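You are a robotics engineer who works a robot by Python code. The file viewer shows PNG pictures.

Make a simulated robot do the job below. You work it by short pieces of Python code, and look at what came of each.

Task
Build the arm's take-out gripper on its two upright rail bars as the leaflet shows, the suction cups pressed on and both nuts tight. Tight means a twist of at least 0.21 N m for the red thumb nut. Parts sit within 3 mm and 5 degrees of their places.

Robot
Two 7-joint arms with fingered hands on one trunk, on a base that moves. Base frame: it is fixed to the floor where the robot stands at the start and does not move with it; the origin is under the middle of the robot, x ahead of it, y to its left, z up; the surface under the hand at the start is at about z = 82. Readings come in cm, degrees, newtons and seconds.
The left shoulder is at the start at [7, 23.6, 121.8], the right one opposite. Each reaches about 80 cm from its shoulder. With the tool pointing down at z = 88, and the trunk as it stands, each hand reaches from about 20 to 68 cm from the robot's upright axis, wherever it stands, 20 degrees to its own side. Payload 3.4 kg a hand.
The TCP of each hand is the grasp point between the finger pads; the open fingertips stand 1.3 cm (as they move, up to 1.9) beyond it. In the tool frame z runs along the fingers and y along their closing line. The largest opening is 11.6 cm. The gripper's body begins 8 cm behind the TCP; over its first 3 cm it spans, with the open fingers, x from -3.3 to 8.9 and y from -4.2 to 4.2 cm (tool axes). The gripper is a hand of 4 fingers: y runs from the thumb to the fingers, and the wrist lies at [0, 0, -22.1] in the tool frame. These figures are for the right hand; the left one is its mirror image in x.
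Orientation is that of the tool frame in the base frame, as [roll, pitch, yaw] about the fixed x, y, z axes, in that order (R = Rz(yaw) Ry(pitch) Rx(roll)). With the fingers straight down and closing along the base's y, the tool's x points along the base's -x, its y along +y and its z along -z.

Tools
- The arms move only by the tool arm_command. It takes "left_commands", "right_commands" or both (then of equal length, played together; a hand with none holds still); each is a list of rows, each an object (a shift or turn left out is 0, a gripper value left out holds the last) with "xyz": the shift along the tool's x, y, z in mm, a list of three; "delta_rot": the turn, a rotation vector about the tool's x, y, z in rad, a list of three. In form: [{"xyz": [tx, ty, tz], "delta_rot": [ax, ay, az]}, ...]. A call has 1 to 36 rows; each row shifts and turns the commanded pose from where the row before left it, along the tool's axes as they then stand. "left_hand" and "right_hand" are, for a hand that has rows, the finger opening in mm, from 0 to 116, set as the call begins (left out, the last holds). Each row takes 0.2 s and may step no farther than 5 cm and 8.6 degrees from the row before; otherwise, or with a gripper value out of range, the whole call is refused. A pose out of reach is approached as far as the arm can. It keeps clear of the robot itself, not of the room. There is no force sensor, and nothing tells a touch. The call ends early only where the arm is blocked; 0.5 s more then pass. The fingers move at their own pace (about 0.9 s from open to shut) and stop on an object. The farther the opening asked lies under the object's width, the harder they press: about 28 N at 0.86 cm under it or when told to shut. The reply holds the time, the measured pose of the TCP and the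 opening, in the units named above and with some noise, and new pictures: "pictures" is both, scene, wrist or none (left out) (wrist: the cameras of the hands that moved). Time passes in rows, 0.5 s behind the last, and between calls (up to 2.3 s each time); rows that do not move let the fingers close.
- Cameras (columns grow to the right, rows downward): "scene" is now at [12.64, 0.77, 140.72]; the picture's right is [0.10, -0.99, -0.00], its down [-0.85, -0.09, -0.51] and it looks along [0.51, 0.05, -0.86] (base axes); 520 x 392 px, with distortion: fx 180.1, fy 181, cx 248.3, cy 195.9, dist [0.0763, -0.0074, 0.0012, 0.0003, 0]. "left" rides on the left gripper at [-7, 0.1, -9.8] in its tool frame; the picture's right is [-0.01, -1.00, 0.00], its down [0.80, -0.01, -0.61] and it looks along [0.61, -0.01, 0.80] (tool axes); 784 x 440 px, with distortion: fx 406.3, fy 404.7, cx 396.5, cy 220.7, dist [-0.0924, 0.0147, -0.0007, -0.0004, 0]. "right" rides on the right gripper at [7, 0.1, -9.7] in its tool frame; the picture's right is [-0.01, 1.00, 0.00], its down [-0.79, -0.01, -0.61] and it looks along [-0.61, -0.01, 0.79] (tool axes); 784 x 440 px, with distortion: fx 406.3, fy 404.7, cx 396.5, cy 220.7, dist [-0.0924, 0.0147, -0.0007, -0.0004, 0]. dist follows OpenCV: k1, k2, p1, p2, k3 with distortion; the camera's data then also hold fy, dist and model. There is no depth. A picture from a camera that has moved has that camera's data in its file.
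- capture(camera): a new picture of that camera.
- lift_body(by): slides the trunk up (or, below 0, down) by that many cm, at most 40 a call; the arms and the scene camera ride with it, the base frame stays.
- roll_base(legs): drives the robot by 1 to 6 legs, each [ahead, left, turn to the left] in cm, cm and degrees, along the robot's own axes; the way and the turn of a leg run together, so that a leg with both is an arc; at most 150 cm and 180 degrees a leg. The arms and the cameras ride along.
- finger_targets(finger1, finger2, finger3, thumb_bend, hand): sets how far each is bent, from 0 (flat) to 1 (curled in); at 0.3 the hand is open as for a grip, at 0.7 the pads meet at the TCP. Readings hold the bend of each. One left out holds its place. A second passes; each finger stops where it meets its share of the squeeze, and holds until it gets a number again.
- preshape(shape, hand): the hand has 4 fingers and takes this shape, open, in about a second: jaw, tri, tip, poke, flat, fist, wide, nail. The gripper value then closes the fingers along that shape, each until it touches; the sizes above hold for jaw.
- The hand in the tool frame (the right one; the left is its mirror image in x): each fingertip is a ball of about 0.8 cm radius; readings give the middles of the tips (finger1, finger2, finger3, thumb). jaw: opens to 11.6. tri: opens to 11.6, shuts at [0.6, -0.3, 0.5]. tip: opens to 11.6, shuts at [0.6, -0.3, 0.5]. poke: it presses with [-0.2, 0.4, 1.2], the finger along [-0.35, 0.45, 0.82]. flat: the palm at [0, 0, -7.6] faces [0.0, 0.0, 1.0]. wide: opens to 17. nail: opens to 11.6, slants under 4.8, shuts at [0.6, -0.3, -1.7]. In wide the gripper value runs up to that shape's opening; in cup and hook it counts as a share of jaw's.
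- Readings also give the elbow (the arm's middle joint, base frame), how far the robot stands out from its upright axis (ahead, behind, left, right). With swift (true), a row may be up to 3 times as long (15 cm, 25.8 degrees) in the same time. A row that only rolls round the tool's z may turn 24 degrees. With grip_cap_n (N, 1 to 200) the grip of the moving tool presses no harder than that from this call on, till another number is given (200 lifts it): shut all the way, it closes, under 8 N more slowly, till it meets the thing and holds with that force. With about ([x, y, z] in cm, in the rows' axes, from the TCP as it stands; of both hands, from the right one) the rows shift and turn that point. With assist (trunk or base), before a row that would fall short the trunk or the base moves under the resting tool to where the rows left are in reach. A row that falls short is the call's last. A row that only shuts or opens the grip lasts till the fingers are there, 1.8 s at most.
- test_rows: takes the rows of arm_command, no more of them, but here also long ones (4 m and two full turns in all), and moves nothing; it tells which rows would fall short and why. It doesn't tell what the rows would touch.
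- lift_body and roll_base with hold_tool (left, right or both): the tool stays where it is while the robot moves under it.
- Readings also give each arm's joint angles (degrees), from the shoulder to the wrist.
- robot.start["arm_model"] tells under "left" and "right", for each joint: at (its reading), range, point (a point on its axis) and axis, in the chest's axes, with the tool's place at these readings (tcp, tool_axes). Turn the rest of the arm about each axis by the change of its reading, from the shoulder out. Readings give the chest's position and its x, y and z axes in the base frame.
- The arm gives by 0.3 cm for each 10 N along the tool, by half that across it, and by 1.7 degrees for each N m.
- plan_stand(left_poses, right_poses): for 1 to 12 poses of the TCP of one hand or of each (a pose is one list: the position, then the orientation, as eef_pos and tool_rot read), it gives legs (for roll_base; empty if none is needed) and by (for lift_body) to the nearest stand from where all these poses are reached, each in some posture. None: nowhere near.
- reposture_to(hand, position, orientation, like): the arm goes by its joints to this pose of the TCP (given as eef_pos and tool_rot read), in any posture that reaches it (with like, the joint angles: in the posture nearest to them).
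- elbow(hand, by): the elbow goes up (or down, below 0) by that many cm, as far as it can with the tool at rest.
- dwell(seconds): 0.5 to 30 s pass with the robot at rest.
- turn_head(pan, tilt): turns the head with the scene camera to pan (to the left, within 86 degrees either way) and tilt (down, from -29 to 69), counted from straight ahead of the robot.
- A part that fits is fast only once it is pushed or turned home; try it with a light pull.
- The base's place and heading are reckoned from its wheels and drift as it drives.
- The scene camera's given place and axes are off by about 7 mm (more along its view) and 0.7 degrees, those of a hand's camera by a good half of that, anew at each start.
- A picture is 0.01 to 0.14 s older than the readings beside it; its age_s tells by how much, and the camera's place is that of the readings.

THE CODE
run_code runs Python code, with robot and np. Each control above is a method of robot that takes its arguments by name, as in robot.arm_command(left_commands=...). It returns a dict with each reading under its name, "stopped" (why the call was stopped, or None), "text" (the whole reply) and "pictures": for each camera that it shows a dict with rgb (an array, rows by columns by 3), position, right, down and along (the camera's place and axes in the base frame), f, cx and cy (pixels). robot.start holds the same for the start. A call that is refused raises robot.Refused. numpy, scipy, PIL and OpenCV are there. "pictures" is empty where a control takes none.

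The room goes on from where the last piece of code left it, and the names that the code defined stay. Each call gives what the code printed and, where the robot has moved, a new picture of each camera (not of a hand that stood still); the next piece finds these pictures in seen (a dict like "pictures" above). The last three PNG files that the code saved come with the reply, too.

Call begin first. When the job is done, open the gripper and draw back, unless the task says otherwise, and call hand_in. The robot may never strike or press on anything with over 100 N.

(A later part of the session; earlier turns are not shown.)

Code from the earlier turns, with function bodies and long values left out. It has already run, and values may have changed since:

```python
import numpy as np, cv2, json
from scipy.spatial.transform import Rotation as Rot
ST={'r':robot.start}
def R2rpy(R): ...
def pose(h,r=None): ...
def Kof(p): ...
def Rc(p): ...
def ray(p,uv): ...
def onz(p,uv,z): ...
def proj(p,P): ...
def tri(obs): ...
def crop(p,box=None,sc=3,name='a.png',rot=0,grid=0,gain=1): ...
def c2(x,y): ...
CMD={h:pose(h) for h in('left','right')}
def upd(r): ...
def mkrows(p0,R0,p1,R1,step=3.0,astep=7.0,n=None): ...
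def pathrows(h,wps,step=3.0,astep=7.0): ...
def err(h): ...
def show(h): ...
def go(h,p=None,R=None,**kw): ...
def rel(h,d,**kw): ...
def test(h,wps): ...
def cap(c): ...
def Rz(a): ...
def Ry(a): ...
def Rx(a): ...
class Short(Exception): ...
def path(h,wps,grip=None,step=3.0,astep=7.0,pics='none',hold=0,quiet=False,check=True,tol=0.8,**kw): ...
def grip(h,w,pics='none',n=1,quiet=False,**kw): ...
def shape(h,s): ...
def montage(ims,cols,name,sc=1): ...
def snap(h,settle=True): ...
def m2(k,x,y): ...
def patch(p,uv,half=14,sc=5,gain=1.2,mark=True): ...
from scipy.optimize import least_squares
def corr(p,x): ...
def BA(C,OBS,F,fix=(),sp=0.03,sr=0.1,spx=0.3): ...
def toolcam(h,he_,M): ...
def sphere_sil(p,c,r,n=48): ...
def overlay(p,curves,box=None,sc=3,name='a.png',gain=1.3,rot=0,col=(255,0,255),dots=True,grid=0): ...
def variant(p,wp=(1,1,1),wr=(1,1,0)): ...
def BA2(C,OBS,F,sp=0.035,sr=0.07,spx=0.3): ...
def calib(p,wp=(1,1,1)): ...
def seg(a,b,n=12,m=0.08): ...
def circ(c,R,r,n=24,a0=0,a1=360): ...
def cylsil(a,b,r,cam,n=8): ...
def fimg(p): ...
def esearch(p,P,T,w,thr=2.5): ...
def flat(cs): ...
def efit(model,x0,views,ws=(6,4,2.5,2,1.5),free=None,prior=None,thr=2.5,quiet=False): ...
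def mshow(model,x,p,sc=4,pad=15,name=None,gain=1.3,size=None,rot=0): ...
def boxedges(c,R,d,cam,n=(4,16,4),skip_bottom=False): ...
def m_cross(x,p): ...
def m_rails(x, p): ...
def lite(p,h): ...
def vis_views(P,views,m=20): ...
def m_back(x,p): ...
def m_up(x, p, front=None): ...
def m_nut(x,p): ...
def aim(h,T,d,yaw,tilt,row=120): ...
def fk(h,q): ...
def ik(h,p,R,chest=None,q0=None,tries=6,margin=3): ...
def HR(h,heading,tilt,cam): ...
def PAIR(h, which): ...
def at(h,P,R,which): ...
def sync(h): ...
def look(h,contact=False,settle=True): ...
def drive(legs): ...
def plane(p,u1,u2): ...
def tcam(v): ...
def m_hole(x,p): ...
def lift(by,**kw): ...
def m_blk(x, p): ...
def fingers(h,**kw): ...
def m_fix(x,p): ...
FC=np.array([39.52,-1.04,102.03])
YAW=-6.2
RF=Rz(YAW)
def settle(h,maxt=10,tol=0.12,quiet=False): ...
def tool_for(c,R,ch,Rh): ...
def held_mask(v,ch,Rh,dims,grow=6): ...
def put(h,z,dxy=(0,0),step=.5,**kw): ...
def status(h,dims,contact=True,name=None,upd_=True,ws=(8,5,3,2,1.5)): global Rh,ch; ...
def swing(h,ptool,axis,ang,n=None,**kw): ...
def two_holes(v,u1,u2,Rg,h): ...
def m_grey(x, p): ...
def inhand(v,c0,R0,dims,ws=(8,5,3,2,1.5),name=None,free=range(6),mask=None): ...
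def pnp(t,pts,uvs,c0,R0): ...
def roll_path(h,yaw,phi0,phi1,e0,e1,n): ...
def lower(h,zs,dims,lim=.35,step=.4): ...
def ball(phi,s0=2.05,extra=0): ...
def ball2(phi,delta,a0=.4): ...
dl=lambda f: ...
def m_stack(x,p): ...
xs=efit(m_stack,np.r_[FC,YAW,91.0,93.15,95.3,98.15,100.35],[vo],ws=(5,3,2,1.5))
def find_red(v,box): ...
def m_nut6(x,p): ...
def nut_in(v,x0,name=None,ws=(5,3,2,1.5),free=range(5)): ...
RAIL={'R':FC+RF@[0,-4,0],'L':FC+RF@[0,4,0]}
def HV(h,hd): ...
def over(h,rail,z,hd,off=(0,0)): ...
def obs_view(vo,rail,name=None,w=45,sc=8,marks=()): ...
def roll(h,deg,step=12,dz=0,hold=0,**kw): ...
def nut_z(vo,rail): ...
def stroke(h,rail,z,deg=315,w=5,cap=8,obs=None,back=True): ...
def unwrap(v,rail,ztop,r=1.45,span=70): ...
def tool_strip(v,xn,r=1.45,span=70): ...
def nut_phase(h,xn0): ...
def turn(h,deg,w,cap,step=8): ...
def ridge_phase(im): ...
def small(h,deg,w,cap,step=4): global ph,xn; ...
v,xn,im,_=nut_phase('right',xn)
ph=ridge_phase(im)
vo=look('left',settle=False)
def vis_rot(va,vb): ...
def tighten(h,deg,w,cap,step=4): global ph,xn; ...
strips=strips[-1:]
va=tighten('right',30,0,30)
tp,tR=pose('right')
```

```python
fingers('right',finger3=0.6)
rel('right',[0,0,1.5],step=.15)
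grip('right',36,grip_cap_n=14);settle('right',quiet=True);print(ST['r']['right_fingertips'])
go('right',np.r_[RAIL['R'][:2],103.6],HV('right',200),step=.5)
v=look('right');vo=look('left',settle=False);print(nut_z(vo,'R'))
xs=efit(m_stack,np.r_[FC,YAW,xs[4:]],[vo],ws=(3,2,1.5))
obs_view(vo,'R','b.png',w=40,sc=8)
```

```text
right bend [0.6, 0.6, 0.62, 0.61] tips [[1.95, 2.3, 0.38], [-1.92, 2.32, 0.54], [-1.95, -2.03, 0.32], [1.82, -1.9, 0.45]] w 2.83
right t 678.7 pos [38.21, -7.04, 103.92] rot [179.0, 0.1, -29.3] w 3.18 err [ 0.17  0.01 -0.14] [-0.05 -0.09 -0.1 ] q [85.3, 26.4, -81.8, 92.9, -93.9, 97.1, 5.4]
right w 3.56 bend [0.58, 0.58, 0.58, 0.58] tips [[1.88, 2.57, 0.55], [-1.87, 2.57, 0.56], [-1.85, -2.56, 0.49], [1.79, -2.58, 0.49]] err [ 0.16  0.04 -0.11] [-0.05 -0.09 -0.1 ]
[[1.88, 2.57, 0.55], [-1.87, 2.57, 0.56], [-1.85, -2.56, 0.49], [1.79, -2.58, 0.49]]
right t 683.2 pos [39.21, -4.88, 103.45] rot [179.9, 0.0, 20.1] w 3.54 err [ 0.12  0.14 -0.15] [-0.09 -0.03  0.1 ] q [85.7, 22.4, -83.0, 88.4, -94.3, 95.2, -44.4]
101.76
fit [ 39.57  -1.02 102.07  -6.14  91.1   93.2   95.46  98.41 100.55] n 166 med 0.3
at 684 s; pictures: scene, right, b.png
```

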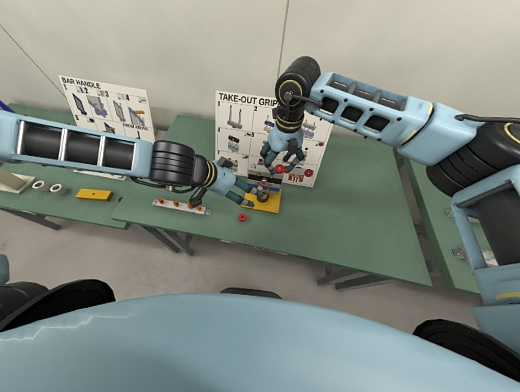

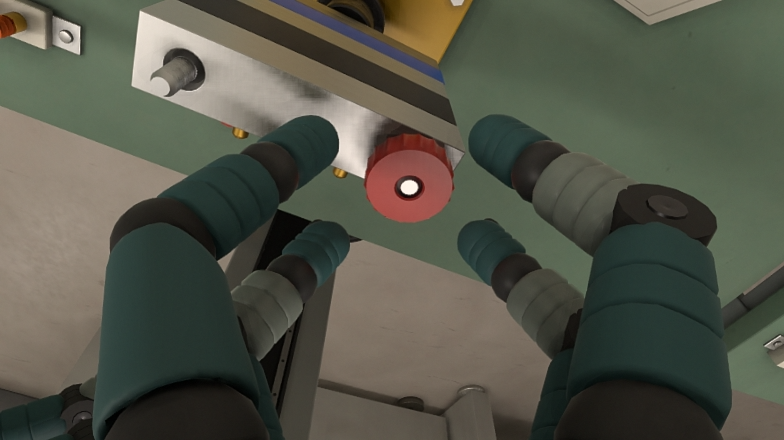

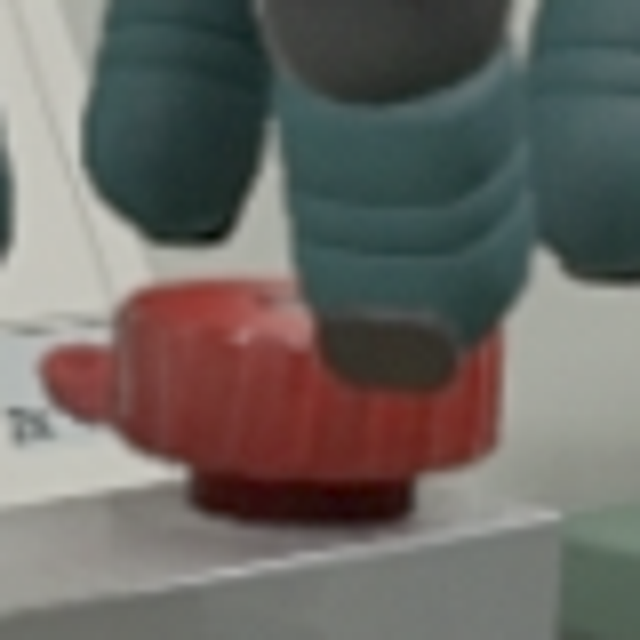

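```python
def orbit(h,P,deg,step=3,**kw):
    """turn clockwise (from above) about the vertical through P"""
    p0,R0=CMD[h];n=int(np.ceil(abs(deg)/step));w=[]
    for i in range(1,n+1):
        Q=Rz(-deg*i/n);w.append((P+Q@(p0-P),Q@R0))
    return path(h,w,**kw)
def pinch_pose(h,rail,hd,z=101.55):
    R=HV(h,hd);return at(h,np.r_[RAIL[rail][:2],z],R,'cam'),R
def world_phase(v,h,x0):
    t=tcam(v);x=efit(m_nut6,np.r_[x0,0,0],[t],ws=(8,5,3,2,1.5),thr=1.5,free=(0,1,2),quiet=True);im,_=tool_strip(v,x)
    return x,im,ridge_phase(im)
grip('right',44,grip_cap_n=200)
p,R=pinch_pose('right','R',288)
go('right',p+[0,0,1.6],R);go('right',p,R,step=.4,hold=1)
v=look('right');x0=v['tR'].T@(np.r_[RAIL['R'][:2],102.05]-v['tp'])
xn,im,ph=world_phase(v,'right',x0);strips=[im];print(x0,xn,ph)
grip('right',0);c=settle('right',quiet=True);print(c);show('right')
v=look('right',contact=True)
```

```text
right w 4.29 bend [0.55, 0.55, 0.55, 0.55] tips [[1.82, 3.02, 0.54], [-1.85, 2.93, 0.53], [-1.89, -2.86, 0.51], [1.77, -3.0, 0.45]] err [ 0.12  0.07 -0.07] [-0.09 -0.03 -0.04]
right t 687.5 pos [39.81, -6.67, 103.49] rot [-179.8, 0.0, 108.0] w 4.3 err [ 0.13  0.15 -0.16] [-0.06  0.19  0.  ] q [86.7, 25.5, -84.0, 89.2, -93.1, 94.6, -134.3]
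right t 688.8 pos [39.77, -6.77, 102.0] rot [-179.8, 0.0, 108.0] w 4.3 err [ 0.09  0.05 -0.05] [-0.06  0.19  0.  ] q [85.3, 25.5, -84.9, 89.2, -94.3, 93.0, -134.4]
[ 1.88  0.03 -0.07] [ 2.06 -0.07 -0.39  0.    0.  ] 0.9283981098584548
right w 2.3 bend [0.6, 0.68, 0.68, 0.59] tips [[1.85, 2.27, 0.6], [-1.92, 1.07, 0.5], [-1.97, -1.08, 0.53], [1.85, -2.36, 0.37]] err [ 0.12  0.05 -0.03] [-0.05  0.14  0.  ]
[[ 1.91  1.89  0.32]
 [-1.87  0.52  0.38]
 [-1.89 -0.44  0.44]
 [ 1.89 -1.97  0.3 ]]
right t 693.4 pos [39.78, -6.56, 101.9] rot [-179.9, 0.1, 108.0] w 1.71 err [ 0.12  0.26 -0.12] [-0.12  0.01  0.  ] q [85.2, 25.4, -85.0, 89.3, -94.4, 92.9, -134.3]
at 694 s; pictures: scene, right
```

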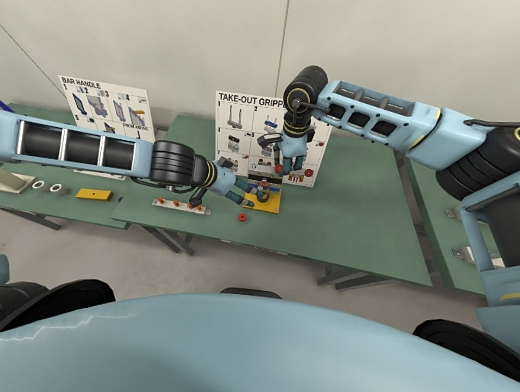

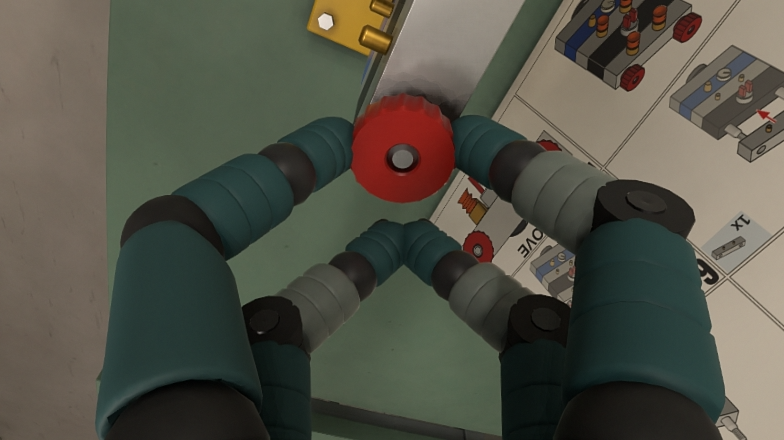

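```python
def pinch_turn(h,rail,n=5,deg=8):
    global xn,ph
    P=np.r_[RAIL[rail][:2],101.5]
    v=look(h,contact=True);xn,im,ph=world_phase(v,h,xn[:3]);strips.append(im);tot=0
    for k in range(n):
        r=orbit(h,P,deg,step=2,quiet=True,check=False);v=calib(snap(h,False),(1,1,0))
        xn,im,ph2=world_phase(v,h,xn[:3]);strips.append(im);d=(ph2-ph+deg/2+11.25)%22.5-11.25+deg/2;ph=ph2;tot+=d
        print(k,'nut turned',round(d,1),'total',round(tot,1),'nut in tool',xn[:3],'err',*err(h),np.array(r[h+'_fingertips'])[[0,3],1])
    va=v;q0=ST['r'][h+'_joint angles'][6]
    grip(h,44,quiet=True);settle(h,quiet=True);v=look(h);vr_=vis_rot(va,v)
    xn,im,ph2=world_phase(v,h,xn[:3]);strips.append(im)
    print('released: q7 springs',round(ST['r'][h+'_joint angles'][6]-q0,2),'camera turn',vr_[0],vr_[1],'=> about %.2f N m'%(vr_[0][2]/1.7),'nut phase change',round((ph2-ph+11.25)%22.5-11.25,1));ph=ph2
strips=[]
pinch_turn('right','R')
montage(strips,2,'a.png',1.5)
```

```text
0 nut turned -0.4 total -0.4 nut in tool [ 2.25 -0.08 -0.95] err [ 0.18  0.17 -0.01] [-0.13  0.13  0.5 ] [ 1.89 -1.99]
1 nut turned 0.5 total 0.1 nut in tool [ 1.76 -0.04  0.  ] err [ 0.16  0.19 -0.12] [-0.01 -0.05  0.3 ] [ 1.89 -1.89]
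2 nut turned 1.0 total 1.1 nut in tool [ 1.84 -0.04  0.05] err [ 0.04 -0.06 -0.06] [-0.22 -0.13  0.4 ] [ 1.89 -1.89]
3 nut turned 7.4 total 8.6 nut in tool [ 1.83 -0.04  0.04] err [-0.02 -0.07  0.05] [-0.36 -0.17  0.7 ] [ 1.89 -1.89]
4 nut turned 6.6 total 15.1 nut in tool [ 1.84 -0.04  0.03] err [ 0.12 -0.03 -0.06] [-0.29 -0.15  0.5 ] [ 1.89 -2.02]
released: q7 springs 0.3 camera turn [0.06 0.08 0.46] [-0.01 -0.08 -0.06] => about 0.27 N m nut phase change -0.6
at 706 s; pictures: scene, right, a.png
```

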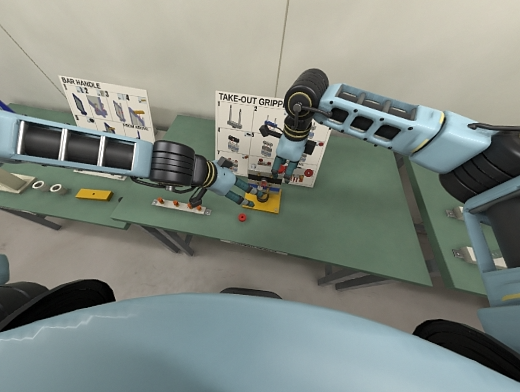

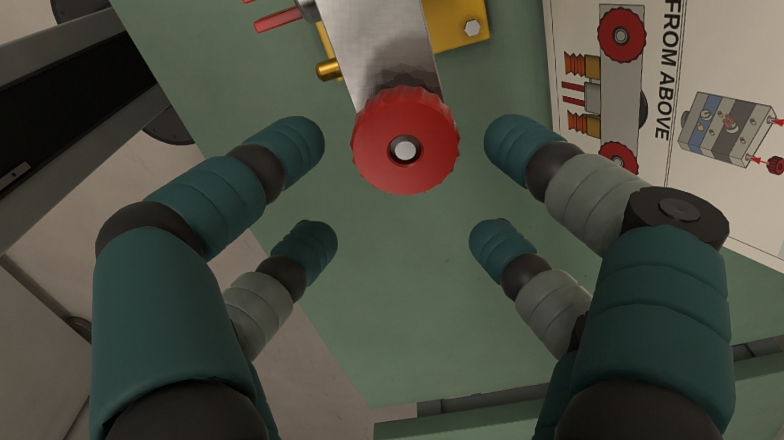

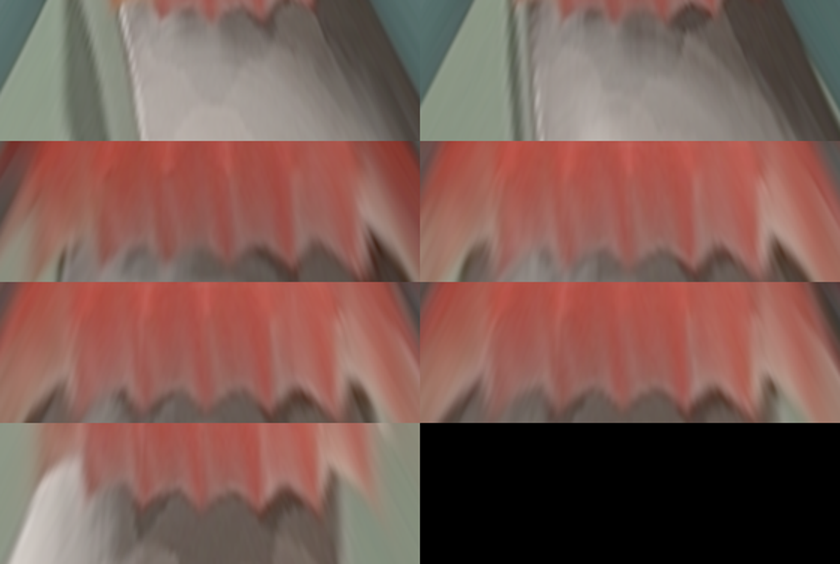

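```python
def world_phase(v,h,x0,rail='R'):
    t=tcam(v);x0=v['tR'].T@(np.r_[RAIL[rail][:2],102.05]-v['tp'])
    x=efit(m_nut6,np.r_[x0,0,0],[t],ws=(8,5,3,2,1.5),thr=1.5,free=(0,1),quiet=True);im,_=tool_strip(v,x)
    return x,im,ridge_phase(im)
def pinch_turn(h,rail,n=5,deg=8):
    P=np.r_[RAIL[rail][:2],101.5]
    v=look(h,contact=True);xn,im,ph=world_phase(v,h,None,rail);strips.append(im);tot=0
    for k in range(n):
        r=orbit(h,P,deg,step=2,quiet=True,check=False);v=calib(snap(h,False),(1,1,0))
        xn,im,ph2=world_phase(v,h,None,rail);strips.append(im);d=(ph2-ph+deg/2+11.25)%22.5-11.25+deg/2;ph=ph2;tot+=d
        print(k,'nut turned',round(d,1),'total',round(tot,1),'nut in tool',xn[:3],'err',*err(h),np.array(r[h+'_fingertips'])[[0,3],1])
    va=v;q0=ST['r'][h+'_joint angles'][6]
    grip(h,44,quiet=True);settle(h,quiet=True);v=look(h);vr_=vis_rot(va,v)
    xn,im,ph2=world_phase(v,h,None,rail);strips.append(im)
    print('released: q7 springs',round(ST['r'][h+'_joint angles'][6]-q0,2),'camera turn',vr_[0],vr_[1],'=> about %.2f N m'%(vr_[0][2]/1.7),'nut phase change',round((ph2-ph+11.25)%22.5-11.25,1))
orbit('right',np.r_[RAIL['R'][:2],101.5],-44,step=6)
grip('right',0,quiet=True);c=settle('right',quiet=True);print(c[:,1])
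strips=[]
pinch_turn('right','R',n=7)
montage(strips,3,'a.png',1.5)
```

```text
right t 708.0 pos [39.83, -6.81, 102.02] rot [-180.0, 0.3, 112.2] w 4.41 err [ 0.04 -0.02 -0.02] [-0.24 -0.13  0.19] q [85.3, 25.5, -84.9, 89.3, -94.5, 93.1, -138.5]
[ 1.98  0.36 -0.57 -1.82]
0 nut turned -0.3 total -0.3 nut in tool [ 1.89  0.07 -0.07] err [ 0.02  0.04 -0.07] [-0.13 -0.17  0.29] [ 1.98 -1.74]
1 nut turned 0.5 total 0.2 nut in tool [ 1.94  0.07 -0.07] err [-0.01  0.01 -0.08] [-0.15 -0.15  0.49] [ 1.98 -1.84]
2 nut turned 8.1 total 8.3 nut in tool [ 1.93  0.07 -0.06] err [-0.06 -0.11 -0.11] [-0.17 -0.02  0.79] [ 1.98 -1.86]
3 nut turned 5.6 total 13.9 nut in tool [ 1.86  0.07 -0.02] err [0.01 0.02 0.02] [ 0.19 -0.26  0.39] [ 1.98 -1.81]
4 nut turned 9.1 total 23.0 nut in tool [1.88 0.08 0.02] err [ 0.1   0.02 -0.08] [-0.1  -0.1   0.59] [ 1.98 -1.83]
5 nut turned 6.9 total 29.9 nut in tool [ 1.9   0.06 -0.03] err [ 0.04 -0.1   0.02] [ 0.02 -0.04  0.59] [ 1.98 -1.76]
6 nut turned -2.5 total 27.4 nut in tool [ 2.29  0.03 -0.02] err [-0.1  -0.4  -0.04] [ 0.09 -0.1  -0.01] [ 1.87 -1.78]
released: q7 springs -0.1 camera turn [ 0.07 -0.07 -0.11] [ 0.25 -0.14 -0.08] => about -0.06 N m nut phase change 0.4
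at 727 s; pictures: scene, right, a.png
```

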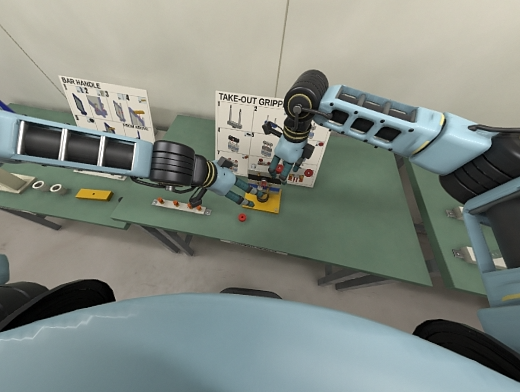

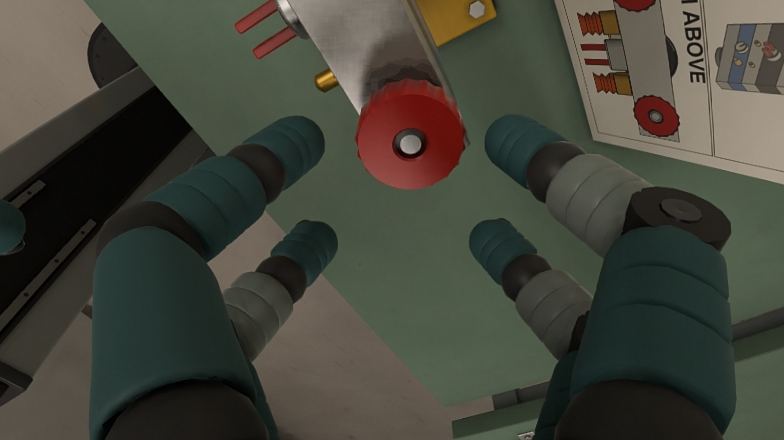

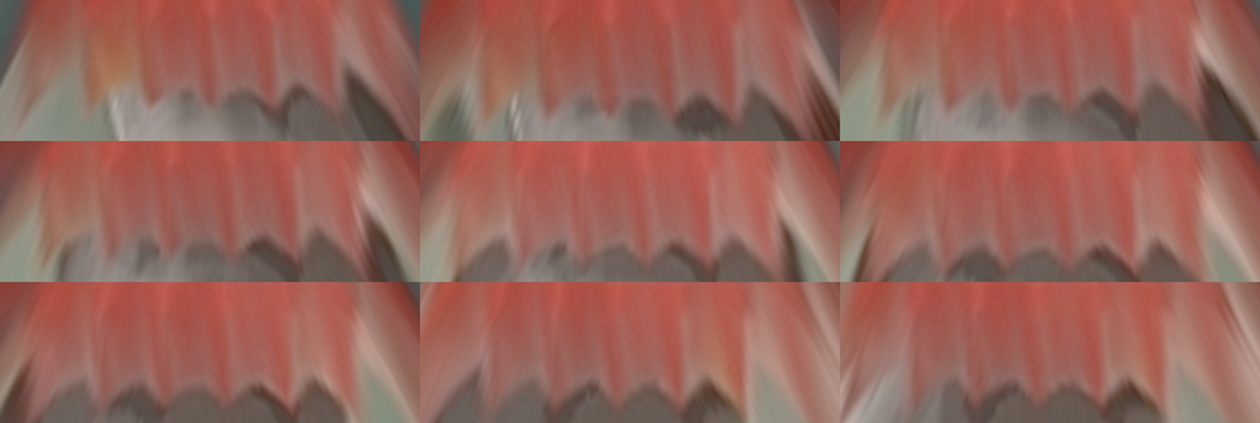

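```python
rel('right',[0,0,4.5],step=1)
pO,RO=aim('left',[39.9,2.9,101],27,-62,40,row=200);print(pO)
go('left',pO,RO)
grip('right',36,grip_cap_n=6)
Rn=HV('right',60)
path('right',[([31,-3,107],HV('right',150)),([29.6,5.5,98],HV('right',100)),([29.8,5.7,88],Rn)])
v=look('right');c=onz(v,find_red(v,(330,40,480,260)),83.2);print(c)
n=efit(m_nut,np.r_[c[:2],83.54,1.40,.425],[v],ws=(8,5,3,2,1.5),free=(0,1))
go('right',np.r_[n[:2],85.3],Rn,step=1);vA=look('right')
Rn=HV('right',150);go('right',np.r_[n[:2],85.3],Rn,astep=8);vB=look('right')
n=efit(m_nut,n,[vA,vB],ws=(6,4,3,2,1.5),free=(0,1,2))
```

```text
right t 728.5 pos [37.77, -6.64, 106.5] rot [-180.0, 0.1, 56.3] w 4.4 err [-0.19 -0.04 -0.05] [-0.06  0.01  0.25] q [88.4, 26.6, -79.9, 93.8, -91.0, 99.5, -79.0]
[ 33.12  15.55 105.24]
left t 729.9 pos [33.17, 15.63, 105.38] rot [-180.0, -40.2, -61.9] w 11.54 err [0.05 0.08 0.14] [-0.18 -0.09  0.1 ] q [119.3, 77.9, -121.9, 131.4, -78.1, 44.4, 74.9]
right w 3.61 bend [0.58, 0.59, 0.58, 0.58] tips [[1.97, 2.57, 0.45], [-1.86, 2.51, 0.38], [-1.84, -2.64, 0.54], [1.9, -2.64, 0.42]] err [-0.19  0.01 -0.05] [-0.06  0.01  0.25]
right t 736.8 pos [29.69, 5.58, 88.02] rot [179.8, 0.1, -120.0] w 3.53 err [-0.11 -0.12  0.02] [0.19 0.12 0.  ] q [71.6, 7.3, -93.4, 89.4, -108.2, 84.0, 113.8]
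[30.19  5.73 83.2 ]
fit [30.24  5.82 83.54  1.4   0.42] n 42 med 0.35
right t 738.4 pos [30.14, 5.86, 85.3] rot [179.8, 0.1, -119.8] w 3.53 err [-0.1   0.04  0.  ] [0.19 0.12 0.2 ] q [69.3, 6.0, -95.3, 85.3, -110.0, 81.1, 112.0]
right t 741.9 pos [30.68, 6.14, 85.08] rot [-179.1, -0.9, -31.1] w 3.52 err [ 0.44  0.32 -0.22] [ 0.32 -1.23 -1.09] q [75.3, 5.5, -102.0, 86.4, -105.6, 75.5, 25.9]
fit [30.26  5.87 83.49  1.4   0.42] n 84 med 0.34
at 742 s; pictures: scene, right, left
```

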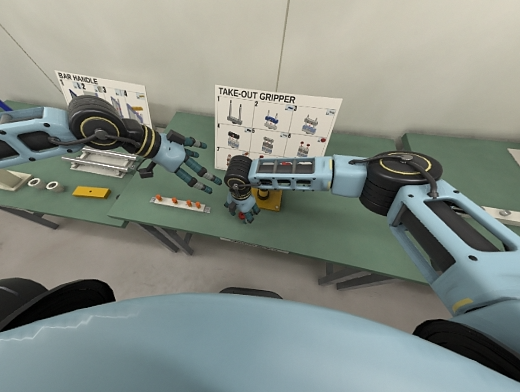

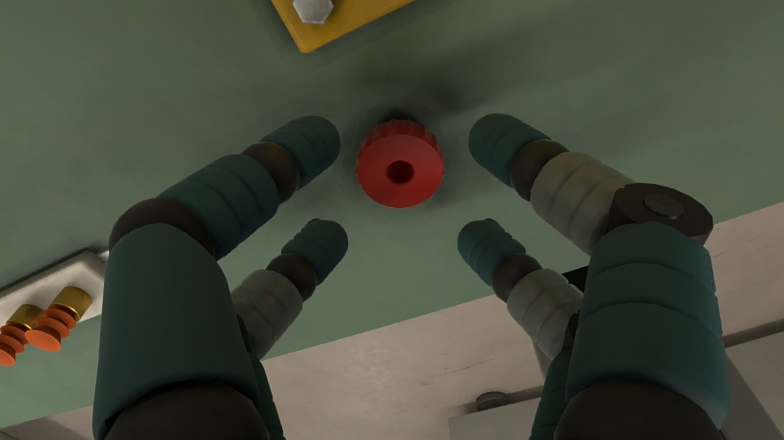

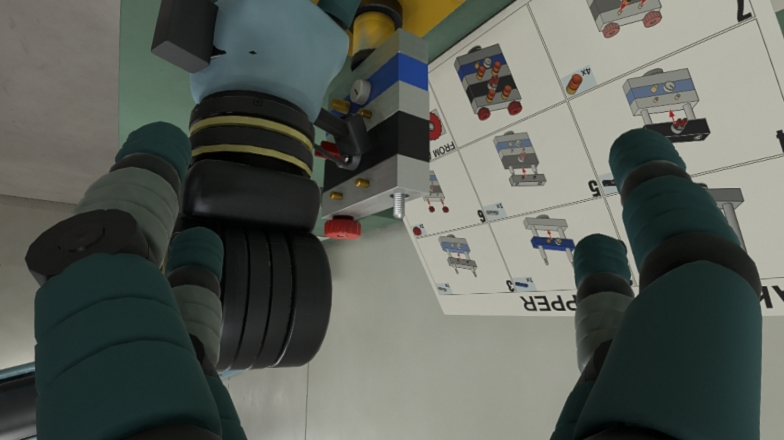

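```python
vo0=calib(snap('left',False))
Rn=HV('right',70);go('right',np.r_[n[:2],85.3],Rn,astep=5)
vo=look('left')
montage([crop(x_,(290,20,470,250),4,None,gain=1.7,rot=180) for x_ in(vo0,vo)],2,'a.png')
xs2=efit(m_stack,xs,[vo],ws=(4,3,2,1.5))
```

```text
right t 746.1 pos [30.26, 5.76, 85.22] rot [-179.9, -0.2, -110.1] w 3.52 err [-0.   -0.11 -0.08] [-0.22 -0.03 -0.1 ] q [69.8, 6.0, -95.7, 85.4, -109.7, 81.1, 102.4]
fit [ 39.63  -1.18 101.97  -6.02  90.88  93.04  95.29  98.24 100.38] n 169 med 0.26
at 747 s; pictures: scene, right, a.png
```

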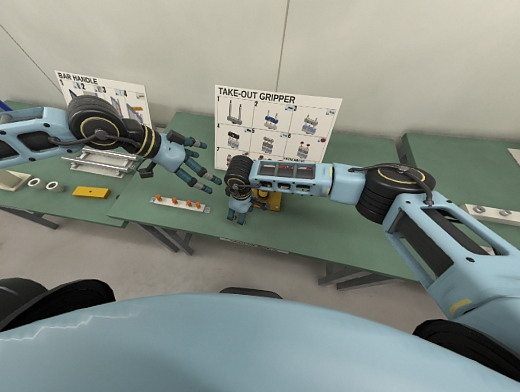

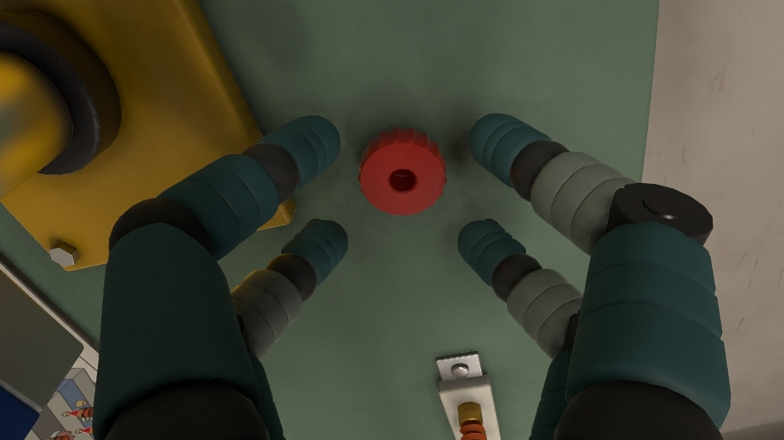

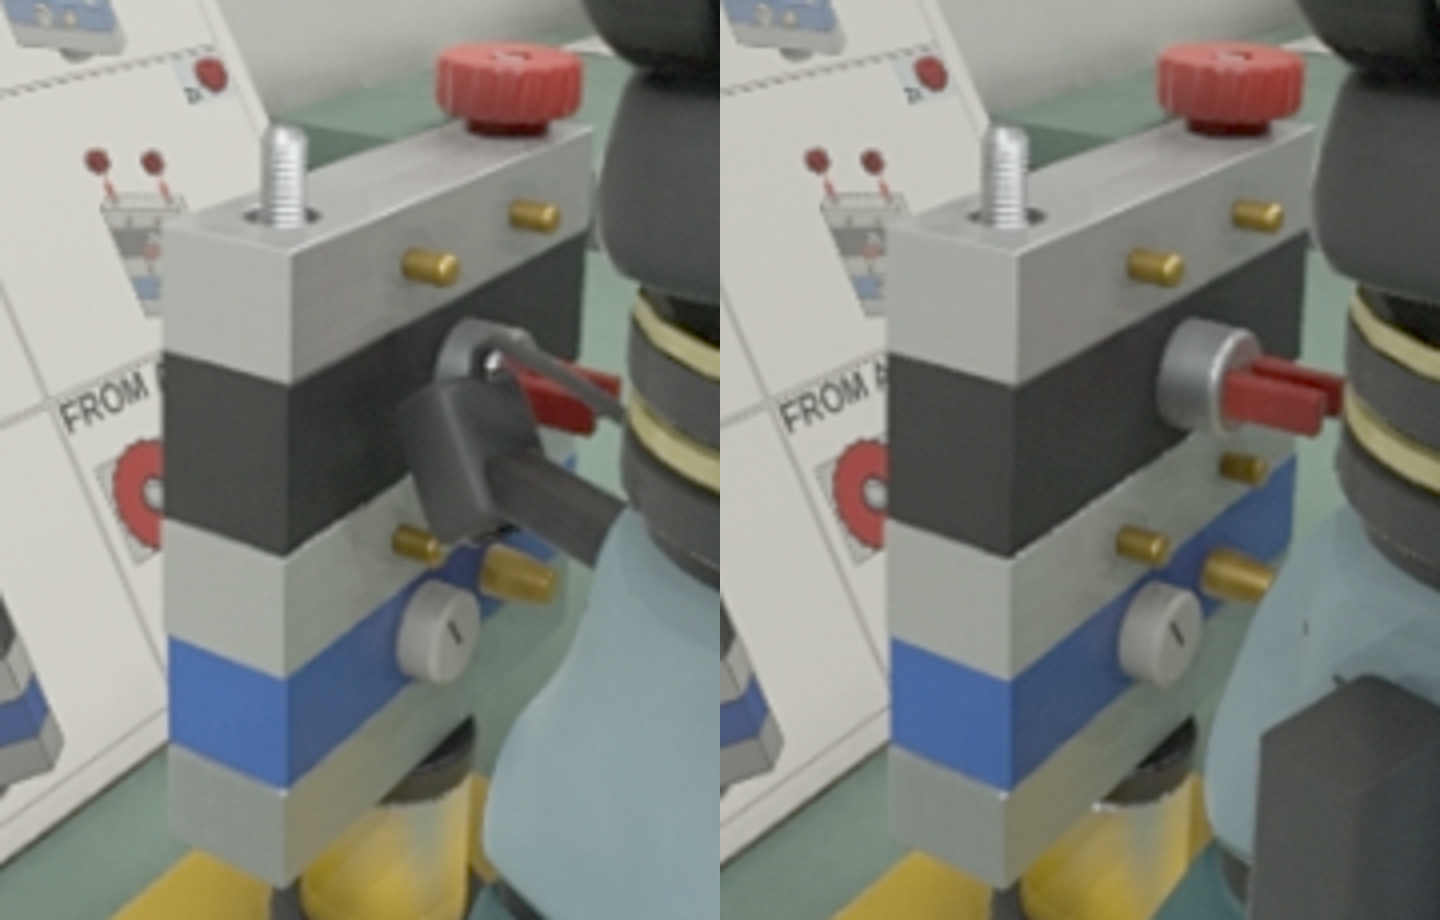

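```python
vB=look('right')
n=efit(m_nut,np.r_[n[:2],83.54,1.40,.425],[vA,vB],ws=(5,3,2,1.5),free=(0,1))
go('right',np.r_[n[:2],83.44],Rn,step=.5,hold=1)
grip('right',16,grip_cap_n=6,quiet=True);settle('right',quiet=True)
grip('right',6,quiet=True);print(settle('right',quiet=True)[:,1])
v=look('right',contact=True);xn=nut_in(v,[.05,0,-.1,0,0])
rel('right',[-.3,0,1.6],step=.4)
v=look('right');xn=nut_in(v,xn,name='a.png')
```

```text
fit [30.24  5.87 83.54  1.4   0.42] n 80 med 0.5
right t 748.3 pos [30.29, 5.63, 83.47] rot [-180.0, -0.3, -110.2] w 3.52 err [ 0.05 -0.24  0.03] [-0.28  0.1  -0.2 ] q [68.3, 5.3, -96.9, 83.2, -110.8, 79.3, 101.6]
[ 0.79  0.72 -0.87 -0.79]
fit [ 0.01 -0.05 -0.15  0.38  0.34] n 54 med 0.38
right t 756.6 pos [29.82, 5.84, 84.9] rot [-180.0, -0.2, -110.2] w 0.88 err [-0.12 -0.03 -0.14] [-0.19  0.07 -0.2 ] q [69.5, 6.0, -96.0, 85.9, -110.1, 80.9, 103.0]
fit [ 0.03 -0.04 -0.18  0.66  0.61] n 56 med 0.42
at 757 s; pictures: scene, right, a.png
```

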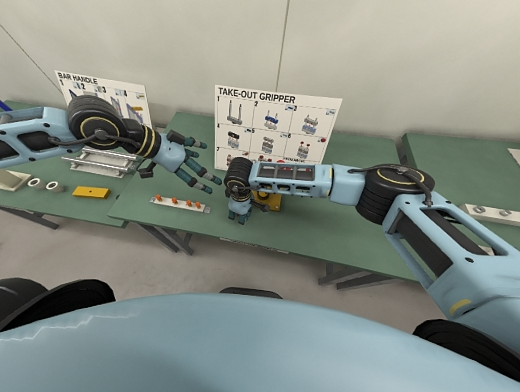

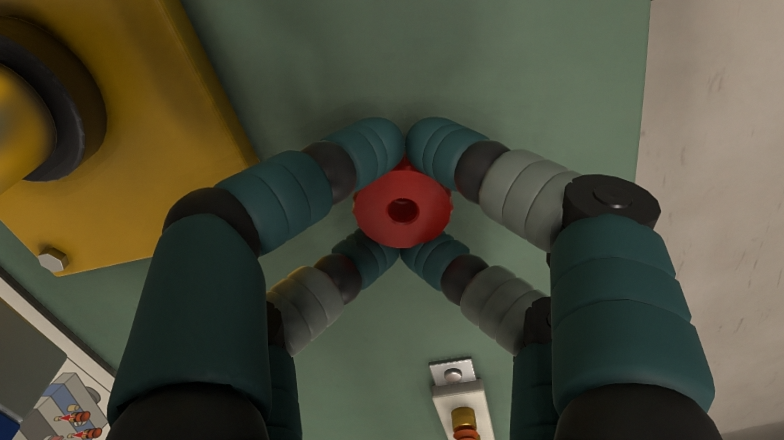

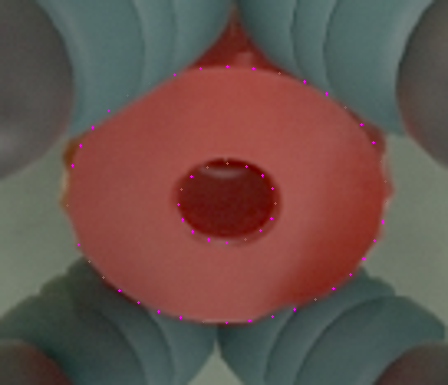

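```python
nt=np.array([0.02,-0.02,-0.12])
path('right',[([27.5,3,88],None),([27.5,3,100],None),([29,1,107],None),([35,0,107],HV('right',200)),over('right','L',106,315)],step=2.5,astep=7)
v=look('right');xn=nut_in(v,xn)
go('right',*over('right','L',104.0,315),step=.6)
v=look('right');vo=look('left',settle=False);ims=[obs_view(vo,'L',None,w=36,sc=8)]
for z in(103.3,102.9,102.55,102.35):
    go('right',*over('right','L',z,315),step=.2,hold=1)
    v=look('right',contact=True);vo=look('left',settle=False);xn=nut_in(v,xn);zz=nut_z(vo,'L');print(z,zz)
    if xn[2]<-.55 or abs(xn[3])>6 or abs(xn[4])>6: break
ims.append(obs_view(vo,'L',None,w=36,sc=8));montage(ims,2,'b.png')
```

```text
right t 767.4 pos [39.87, 2.82, 105.91] rot [-180.0, 0.2, 134.8] w 0.88 err [-0.11 -0.12 -0.09] [-0.14 -0.14 -0.2 ] q [91.6, 6.4, -82.2, 72.9, -91.1, 98.0, -158.0]
fit [ 0.1  -0.08 -0.26 -0.88  1.  ] n 53 med 0.41
right t 769.5 pos [39.93, 2.9, 104.0] rot [-180.0, 0.2, 134.8] w 0.88 err [-0.05 -0.04  0.  ] [-0.14 -0.14 -0.2 ] q [89.9, 6.6, -83.5, 73.3, -92.3, 96.2, -158.0]
right t 771.1 pos [40.08, 2.95, 103.25] rot [-180.0, 0.2, 134.8] w 0.88 err [ 0.1   0.01 -0.05] [-0.14 -0.14 -0.2 ] q [89.3, 6.6, -83.9, 73.2, -92.7, 95.5, -158.1]
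fit [ 0.01 -0.06 -0.15  0.42  0.09] n 53 med 0.47
103.3 103.46
right t 772.3 pos [40.08, 2.9, 102.99] rot [-180.0, 0.2, 134.8] w 0.88 err [ 0.1  -0.04  0.09] [-0.14 -0.14 -0.2 ] q [89.0, 6.6, -84.1, 73.2, -92.9, 95.2, -158.1]
fit [ 0.25 -0.03 -0.49  1.46  3.51] n 52 med 0.57
102.9 103.14
right t 773.6 pos [40.1, 2.83, 102.62] rot [-180.0, 0.2, 134.8] w 0.88 err [ 0.12 -0.11  0.07] [-0.14 -0.14 -0.2 ] q [88.7, 6.7, -84.4, 73.4, -93.1, 94.8, -158.0]
fit [ 0.22 -0.03 -0.44  1.35  3.02] n 52 med 0.59
102.55 102.74
right t 774.8 pos [40.15, 2.84, 102.47] rot [-180.0, 0.2, 134.8] w 0.87 err [ 0.17 -0.1   0.12] [-0.14 -0.14 -0.2 ] q [88.5, 6.8, -84.5, 73.6, -93.3, 94.6, -157.9]
fit [ 0.03 -0.04 -0.19  1.07  1.04] n 56 med 0.55
102.35 102.58
at 775 s; pictures: scene, right, b.png
```

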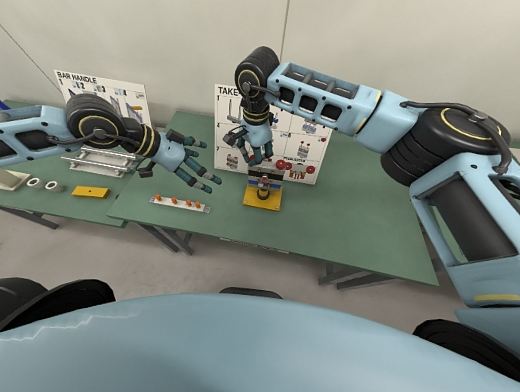

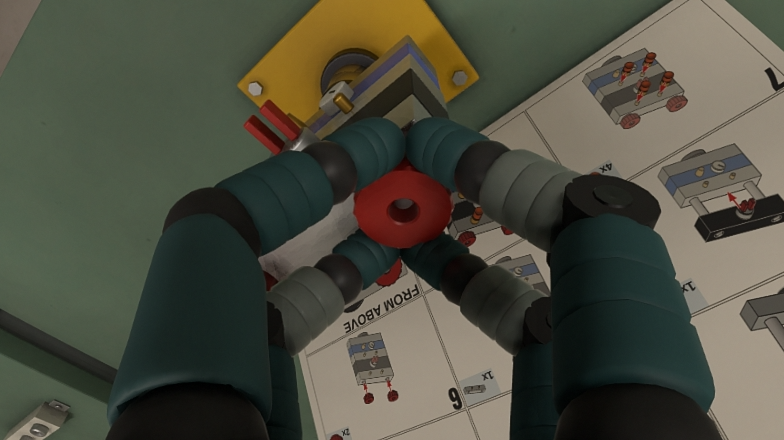

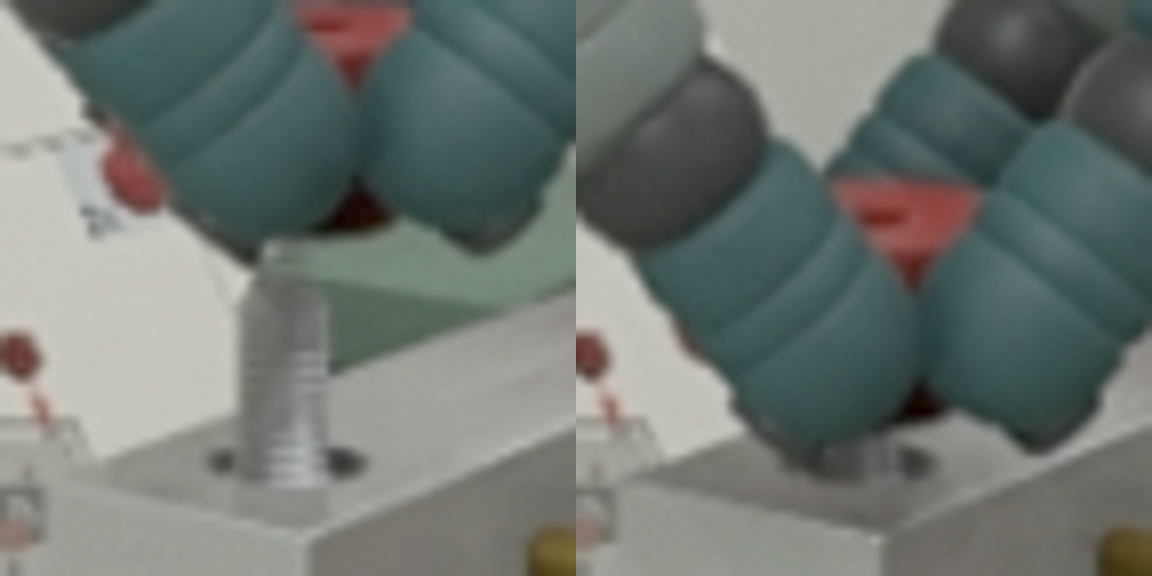

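```python
go('right',np.r_[RAIL['L'][:2],102.3],HV('right',315),step=.2)
roll('right',315,step=10,hold=1)
grip('right',32,quiet=True);print(settle('right',maxt=5,quiet=True)[:,1]);show('right')
roll('right',-315,step=21,hold=1)
vo=look('left');print('nut top',nut_z(vo,'L'));ims=[obs_view(vo,'L',None,w=28,sc=7)]
for z in(102.3,102.25,102.2):
    vo=stroke('right','L',z,obs='left',w=6,cap=7);ims.append(obs_view(vo,'L',None,w=28,sc=7))
montage(ims,4,'b.png')
```

```text
right t 775.7 pos [40.15, 2.84, 102.47] rot [-180.0, 0.2, 134.8] w 0.87 err [ 0.2  -0.1   0.17] [-0.14 -0.14 -0.2 ] q [88.5, 6.8, -84.5, 73.6, -93.2, 94.6, -157.9]
right rolled 315 err [ 0.05 -0.05  0.03] [-0.1  0.2  0.4] q7 155.5 tips y [ 0.96  1.11 -0.99 -0.98]
[ 2.42  2.42 -2.34 -2.44]
right t 786.3 pos [40.01, 2.86, 102.42] rot [180.0, 0.1, -179.9] w 3.19 err [ 0.06 -0.08  0.12] [ 0.  -0.1  0.1] q [81.6, 5.9, -76.1, 73.8, -101.9, 99.9, 155.9]
right rolled -315 err [ 0.01  0.04 -0.09] [-0.14 -0.14  0.1 ] q7 -158.5 tips y [ 2.42  2.42 -2.34 -2.44]
nut top 102.46
  gripped [ 1.09  0.95 -0.96 -0.91]
right rolled 315 err [ 0.02  0.06 -0.12] [-0.2  0.2  0.4] q7 155.6 tips y [ 1.1   1.1  -1.05 -1.02]
right rolled -315 err [-0.11 -0.08 -0.06] [-0.21  0.07 -0.  ] q7 -158.2 tips y [ 2.35  2.41 -2.42 -2.41]
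  nut top 102.34
  gripped [ 0.97  0.91 -0.96 -0.87]
right rolled 315 err [ 0.13 -0.09 -0.09] [ 0.2 -0.1  0.2] q7 156.1 tips y [ 1.04  0.91 -1.01 -1.03]
right rolled -315 err [0.04 0.02 0.02] [-0.28 -0.    0.1 ] q7 -158.3 tips y [ 2.37  2.41 -2.38 -2.46]
  nut top 102.24
  gripped [ 0.93  1.   -1.04 -1.04]
right rolled 315 err [ 0.01 -0.11  0.  ] [-0.2 -0.1  0.3] q7 156.1 tips y [ 0.86  0.97 -0.88 -1.01]
right rolled -315 err [-0.13 -0.11 -0.02] [-0.14 -0.14  0.3 ] q7 -158.3 tips y [ 2.4   2.4  -2.52 -2.45]
  nut top 102.14
at 851 s; pictures: scene, right, b.png
```

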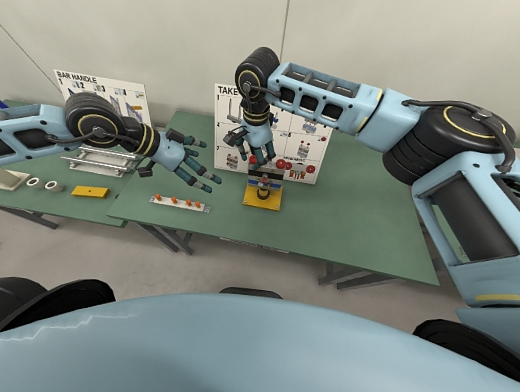

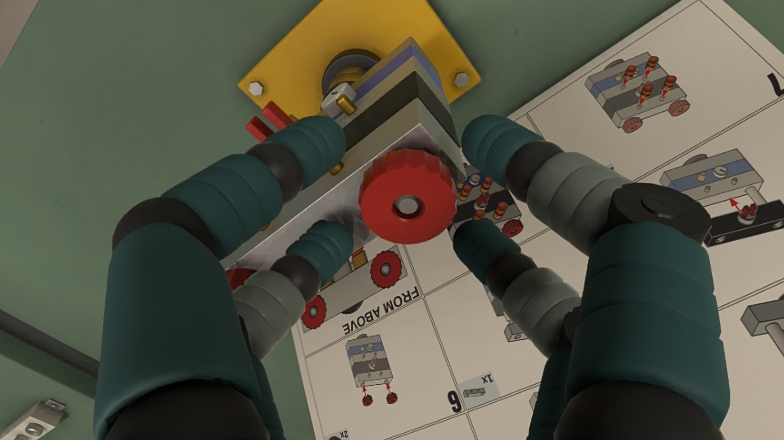

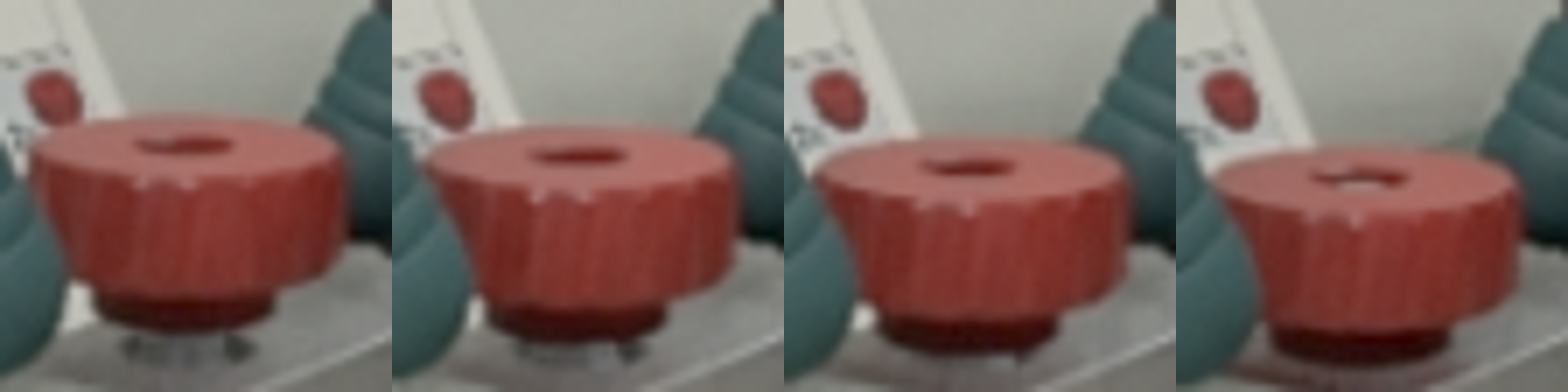

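```python
go('right',np.r_[RAIL['L'][:2],102.17],step=.2,quiet=True)
turn('right',200,6,7,step=8)
grip('right',44,grip_cap_n=200,quiet=True)
rel('right',[0,0,1.6],quiet=True)
p,R=pinch_pose('right','L',108)
go('right',p+[0,0,1.6],R);go('right',p,R,step=.4,hold=1)
v=look('right');xn,im,ph=world_phase(v,'right',None,'L');print(xn)
grip('right',0,quiet=True);c=settle('right',quiet=True);print(c[:,1])
strips=[]
pinch_turn('right','L',n=6)
montage(strips,3,'a.png',1.5)
```

```text
right rolled 200 err [ 0.03 -0.06  0.07] [-0.13  0.05  0.3 ] q7 41.3 tips y [ 0.95  1.01 -1.06 -1.12]
right t 870.9 pos [39.32, 4.72, 103.52] rot [179.8, 0.0, -71.7] w 4.33 err [-0.04 -0.02 -0.13] [-0.06  0.19  0.3 ] q [87.6, 3.4, -81.1, 71.7, -95.0, 97.5, 49.6]
right t 872.2 pos [39.31, 4.76, 102.07] rot [179.8, 0.1, -71.8] w 4.33 err [-0.05  0.02  0.02] [0.03 0.22 0.2 ] q [86.2, 3.5, -82.1, 71.4, -95.9, 96.0, 49.4]
[ 1.92 -0.05  0.04  0.    0.  ]
[ 1.93  0.35 -0.49 -1.88]
0 nut turned 6.4 total 6.4 nut in tool [ 2.09 -0.01 -0.09] err [-0.07  0.2  -0.22] [ 0.2  -0.1   0.47] [ 1.93 -1.88]
1 nut turned 6.7 total 13.1 nut in tool [ 2.04 -0.01  0.02] err [ 0.08  0.09 -0.01] [ 0.49 -0.12  0.47] [ 1.93 -1.88]
2 nut turned 7.4 total 20.5 nut in tool [ 2.08 -0.01 -0.07] err [-0.02  0.05 -0.17] [0.3  0.13 0.67] [ 1.93 -1.88]
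3 nut turned 7.3 total 27.8 nut in tool [ 2.06 -0.01 -0.05] err [ 0.05  0.11 -0.05] [0.24 0.21 0.57] [ 1.93 -1.88]
4 nut turned 7.8 total 35.6 nut in tool [ 2.05 -0.02 -0.04] err [ 0.14  0.03 -0.07] [ 0.15 -0.1   0.37] [ 1.93 -1.88]
5 nut turned 7.2 total 42.8 nut in tool [ 2.09 -0.03 -0.1 ] err [ 0.07  0.06 -0.14] [ 0.41 -0.05  0.47] [ 1.93 -1.88]
released: q7 springs 0.1 camera turn [0.01 0.09 0.37] [ 0.19 -0.01 -0.06] => about 0.22 N m nut phase change -0.7
at 890 s; pictures: scene, right, a.png
```

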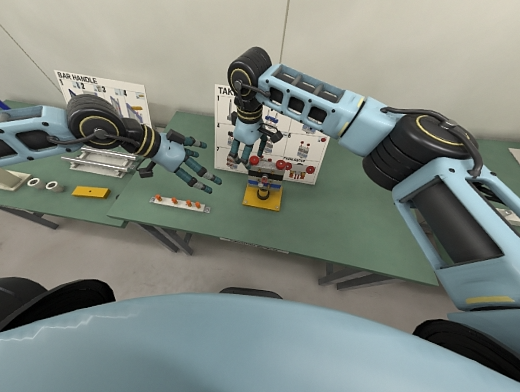

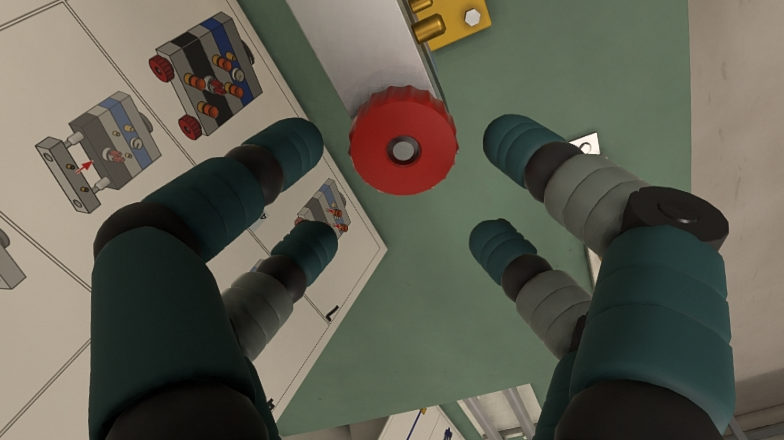

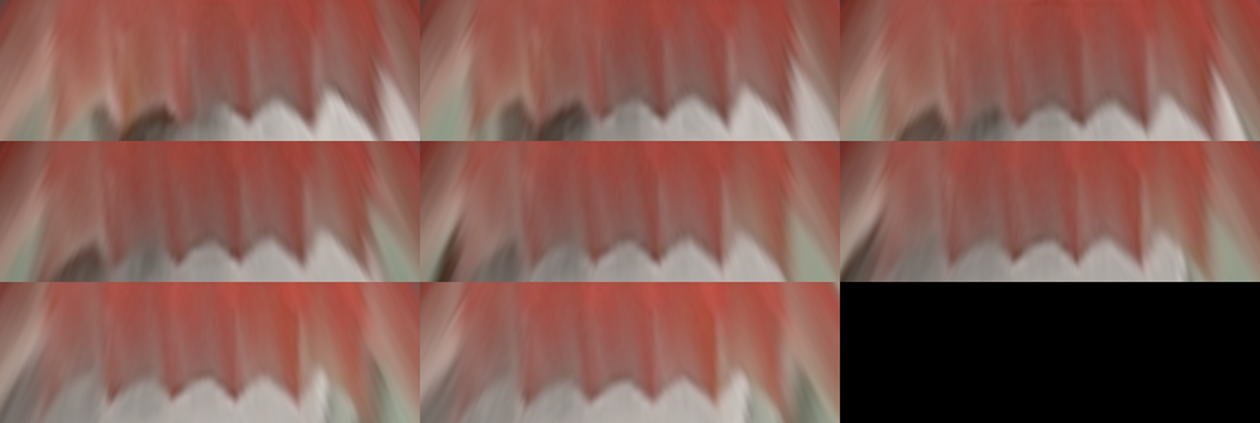

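```python
orbit('right',np.r_[RAIL['L'][:2],101.5],-48,step=6)
grip('right',0,quiet=True);c=settle('right',quiet=True);print(c[:,1])
strips=[]
pinch_turn('right','L',n=6)
montage(strips,3,'a.png',1.2)
```

```text
right t 892.0 pos [39.42, 4.74, 101.96] rot [179.9, 0.0, -71.7] w 4.48 err [ 0.07 -0.   -0.1 ] [-0.05  0.03  0.22] q [86.6, 3.4, -82.7, 71.4, -95.6, 95.7, 49.4]
[ 1.88  0.48 -0.51 -1.82]
0 nut turned 5.7 total 5.7 nut in tool [ 1.94 -0.01 -0.07] err [-0.09 -0.04 -0.15] [-0.08  0.23  0.72] [ 1.88 -1.99]
1 nut turned 7.2 total 12.9 nut in tool [ 1.94 -0.02 -0.07] err [-0.04  0.02 -0.12] [ 0.07 -0.26  0.32] [ 1.88 -1.99]
2 nut turned 7.4 total 20.3 nut in tool [ 1.97 -0.01 -0.12] err [ 0.11 -0.03 -0.11] [-0.04  0.05  0.32] [ 1.88 -1.99]
3 nut turned 6.6 total 26.8 nut in tool [ 1.9  -0.01  0.02] err [ 0.06 -0.09  0.05] [0.19 0.1  0.42] [ 1.88 -1.99]
4 nut turned 7.3 total 34.1 nut in tool [ 1.98 -0.04 -0.13] err [ 0.02 -0.06 -0.21] [0.2  0.07 0.42] [ 1.88 -1.89]
5 nut turned 7.1 total 41.2 nut in tool [ 1.92 -0.04 -0.07] err [-0.03  0.04 -0.09] [0.03 0.14 0.52] [ 1.88 -1.89]
released: q7 springs 0.3 camera turn [ 0.08 -0.    0.31] [ 0.01 -0.05 -0.04] => about 0.18 N m nut phase change -0.8
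at 908 s; pictures: scene, a.png
```

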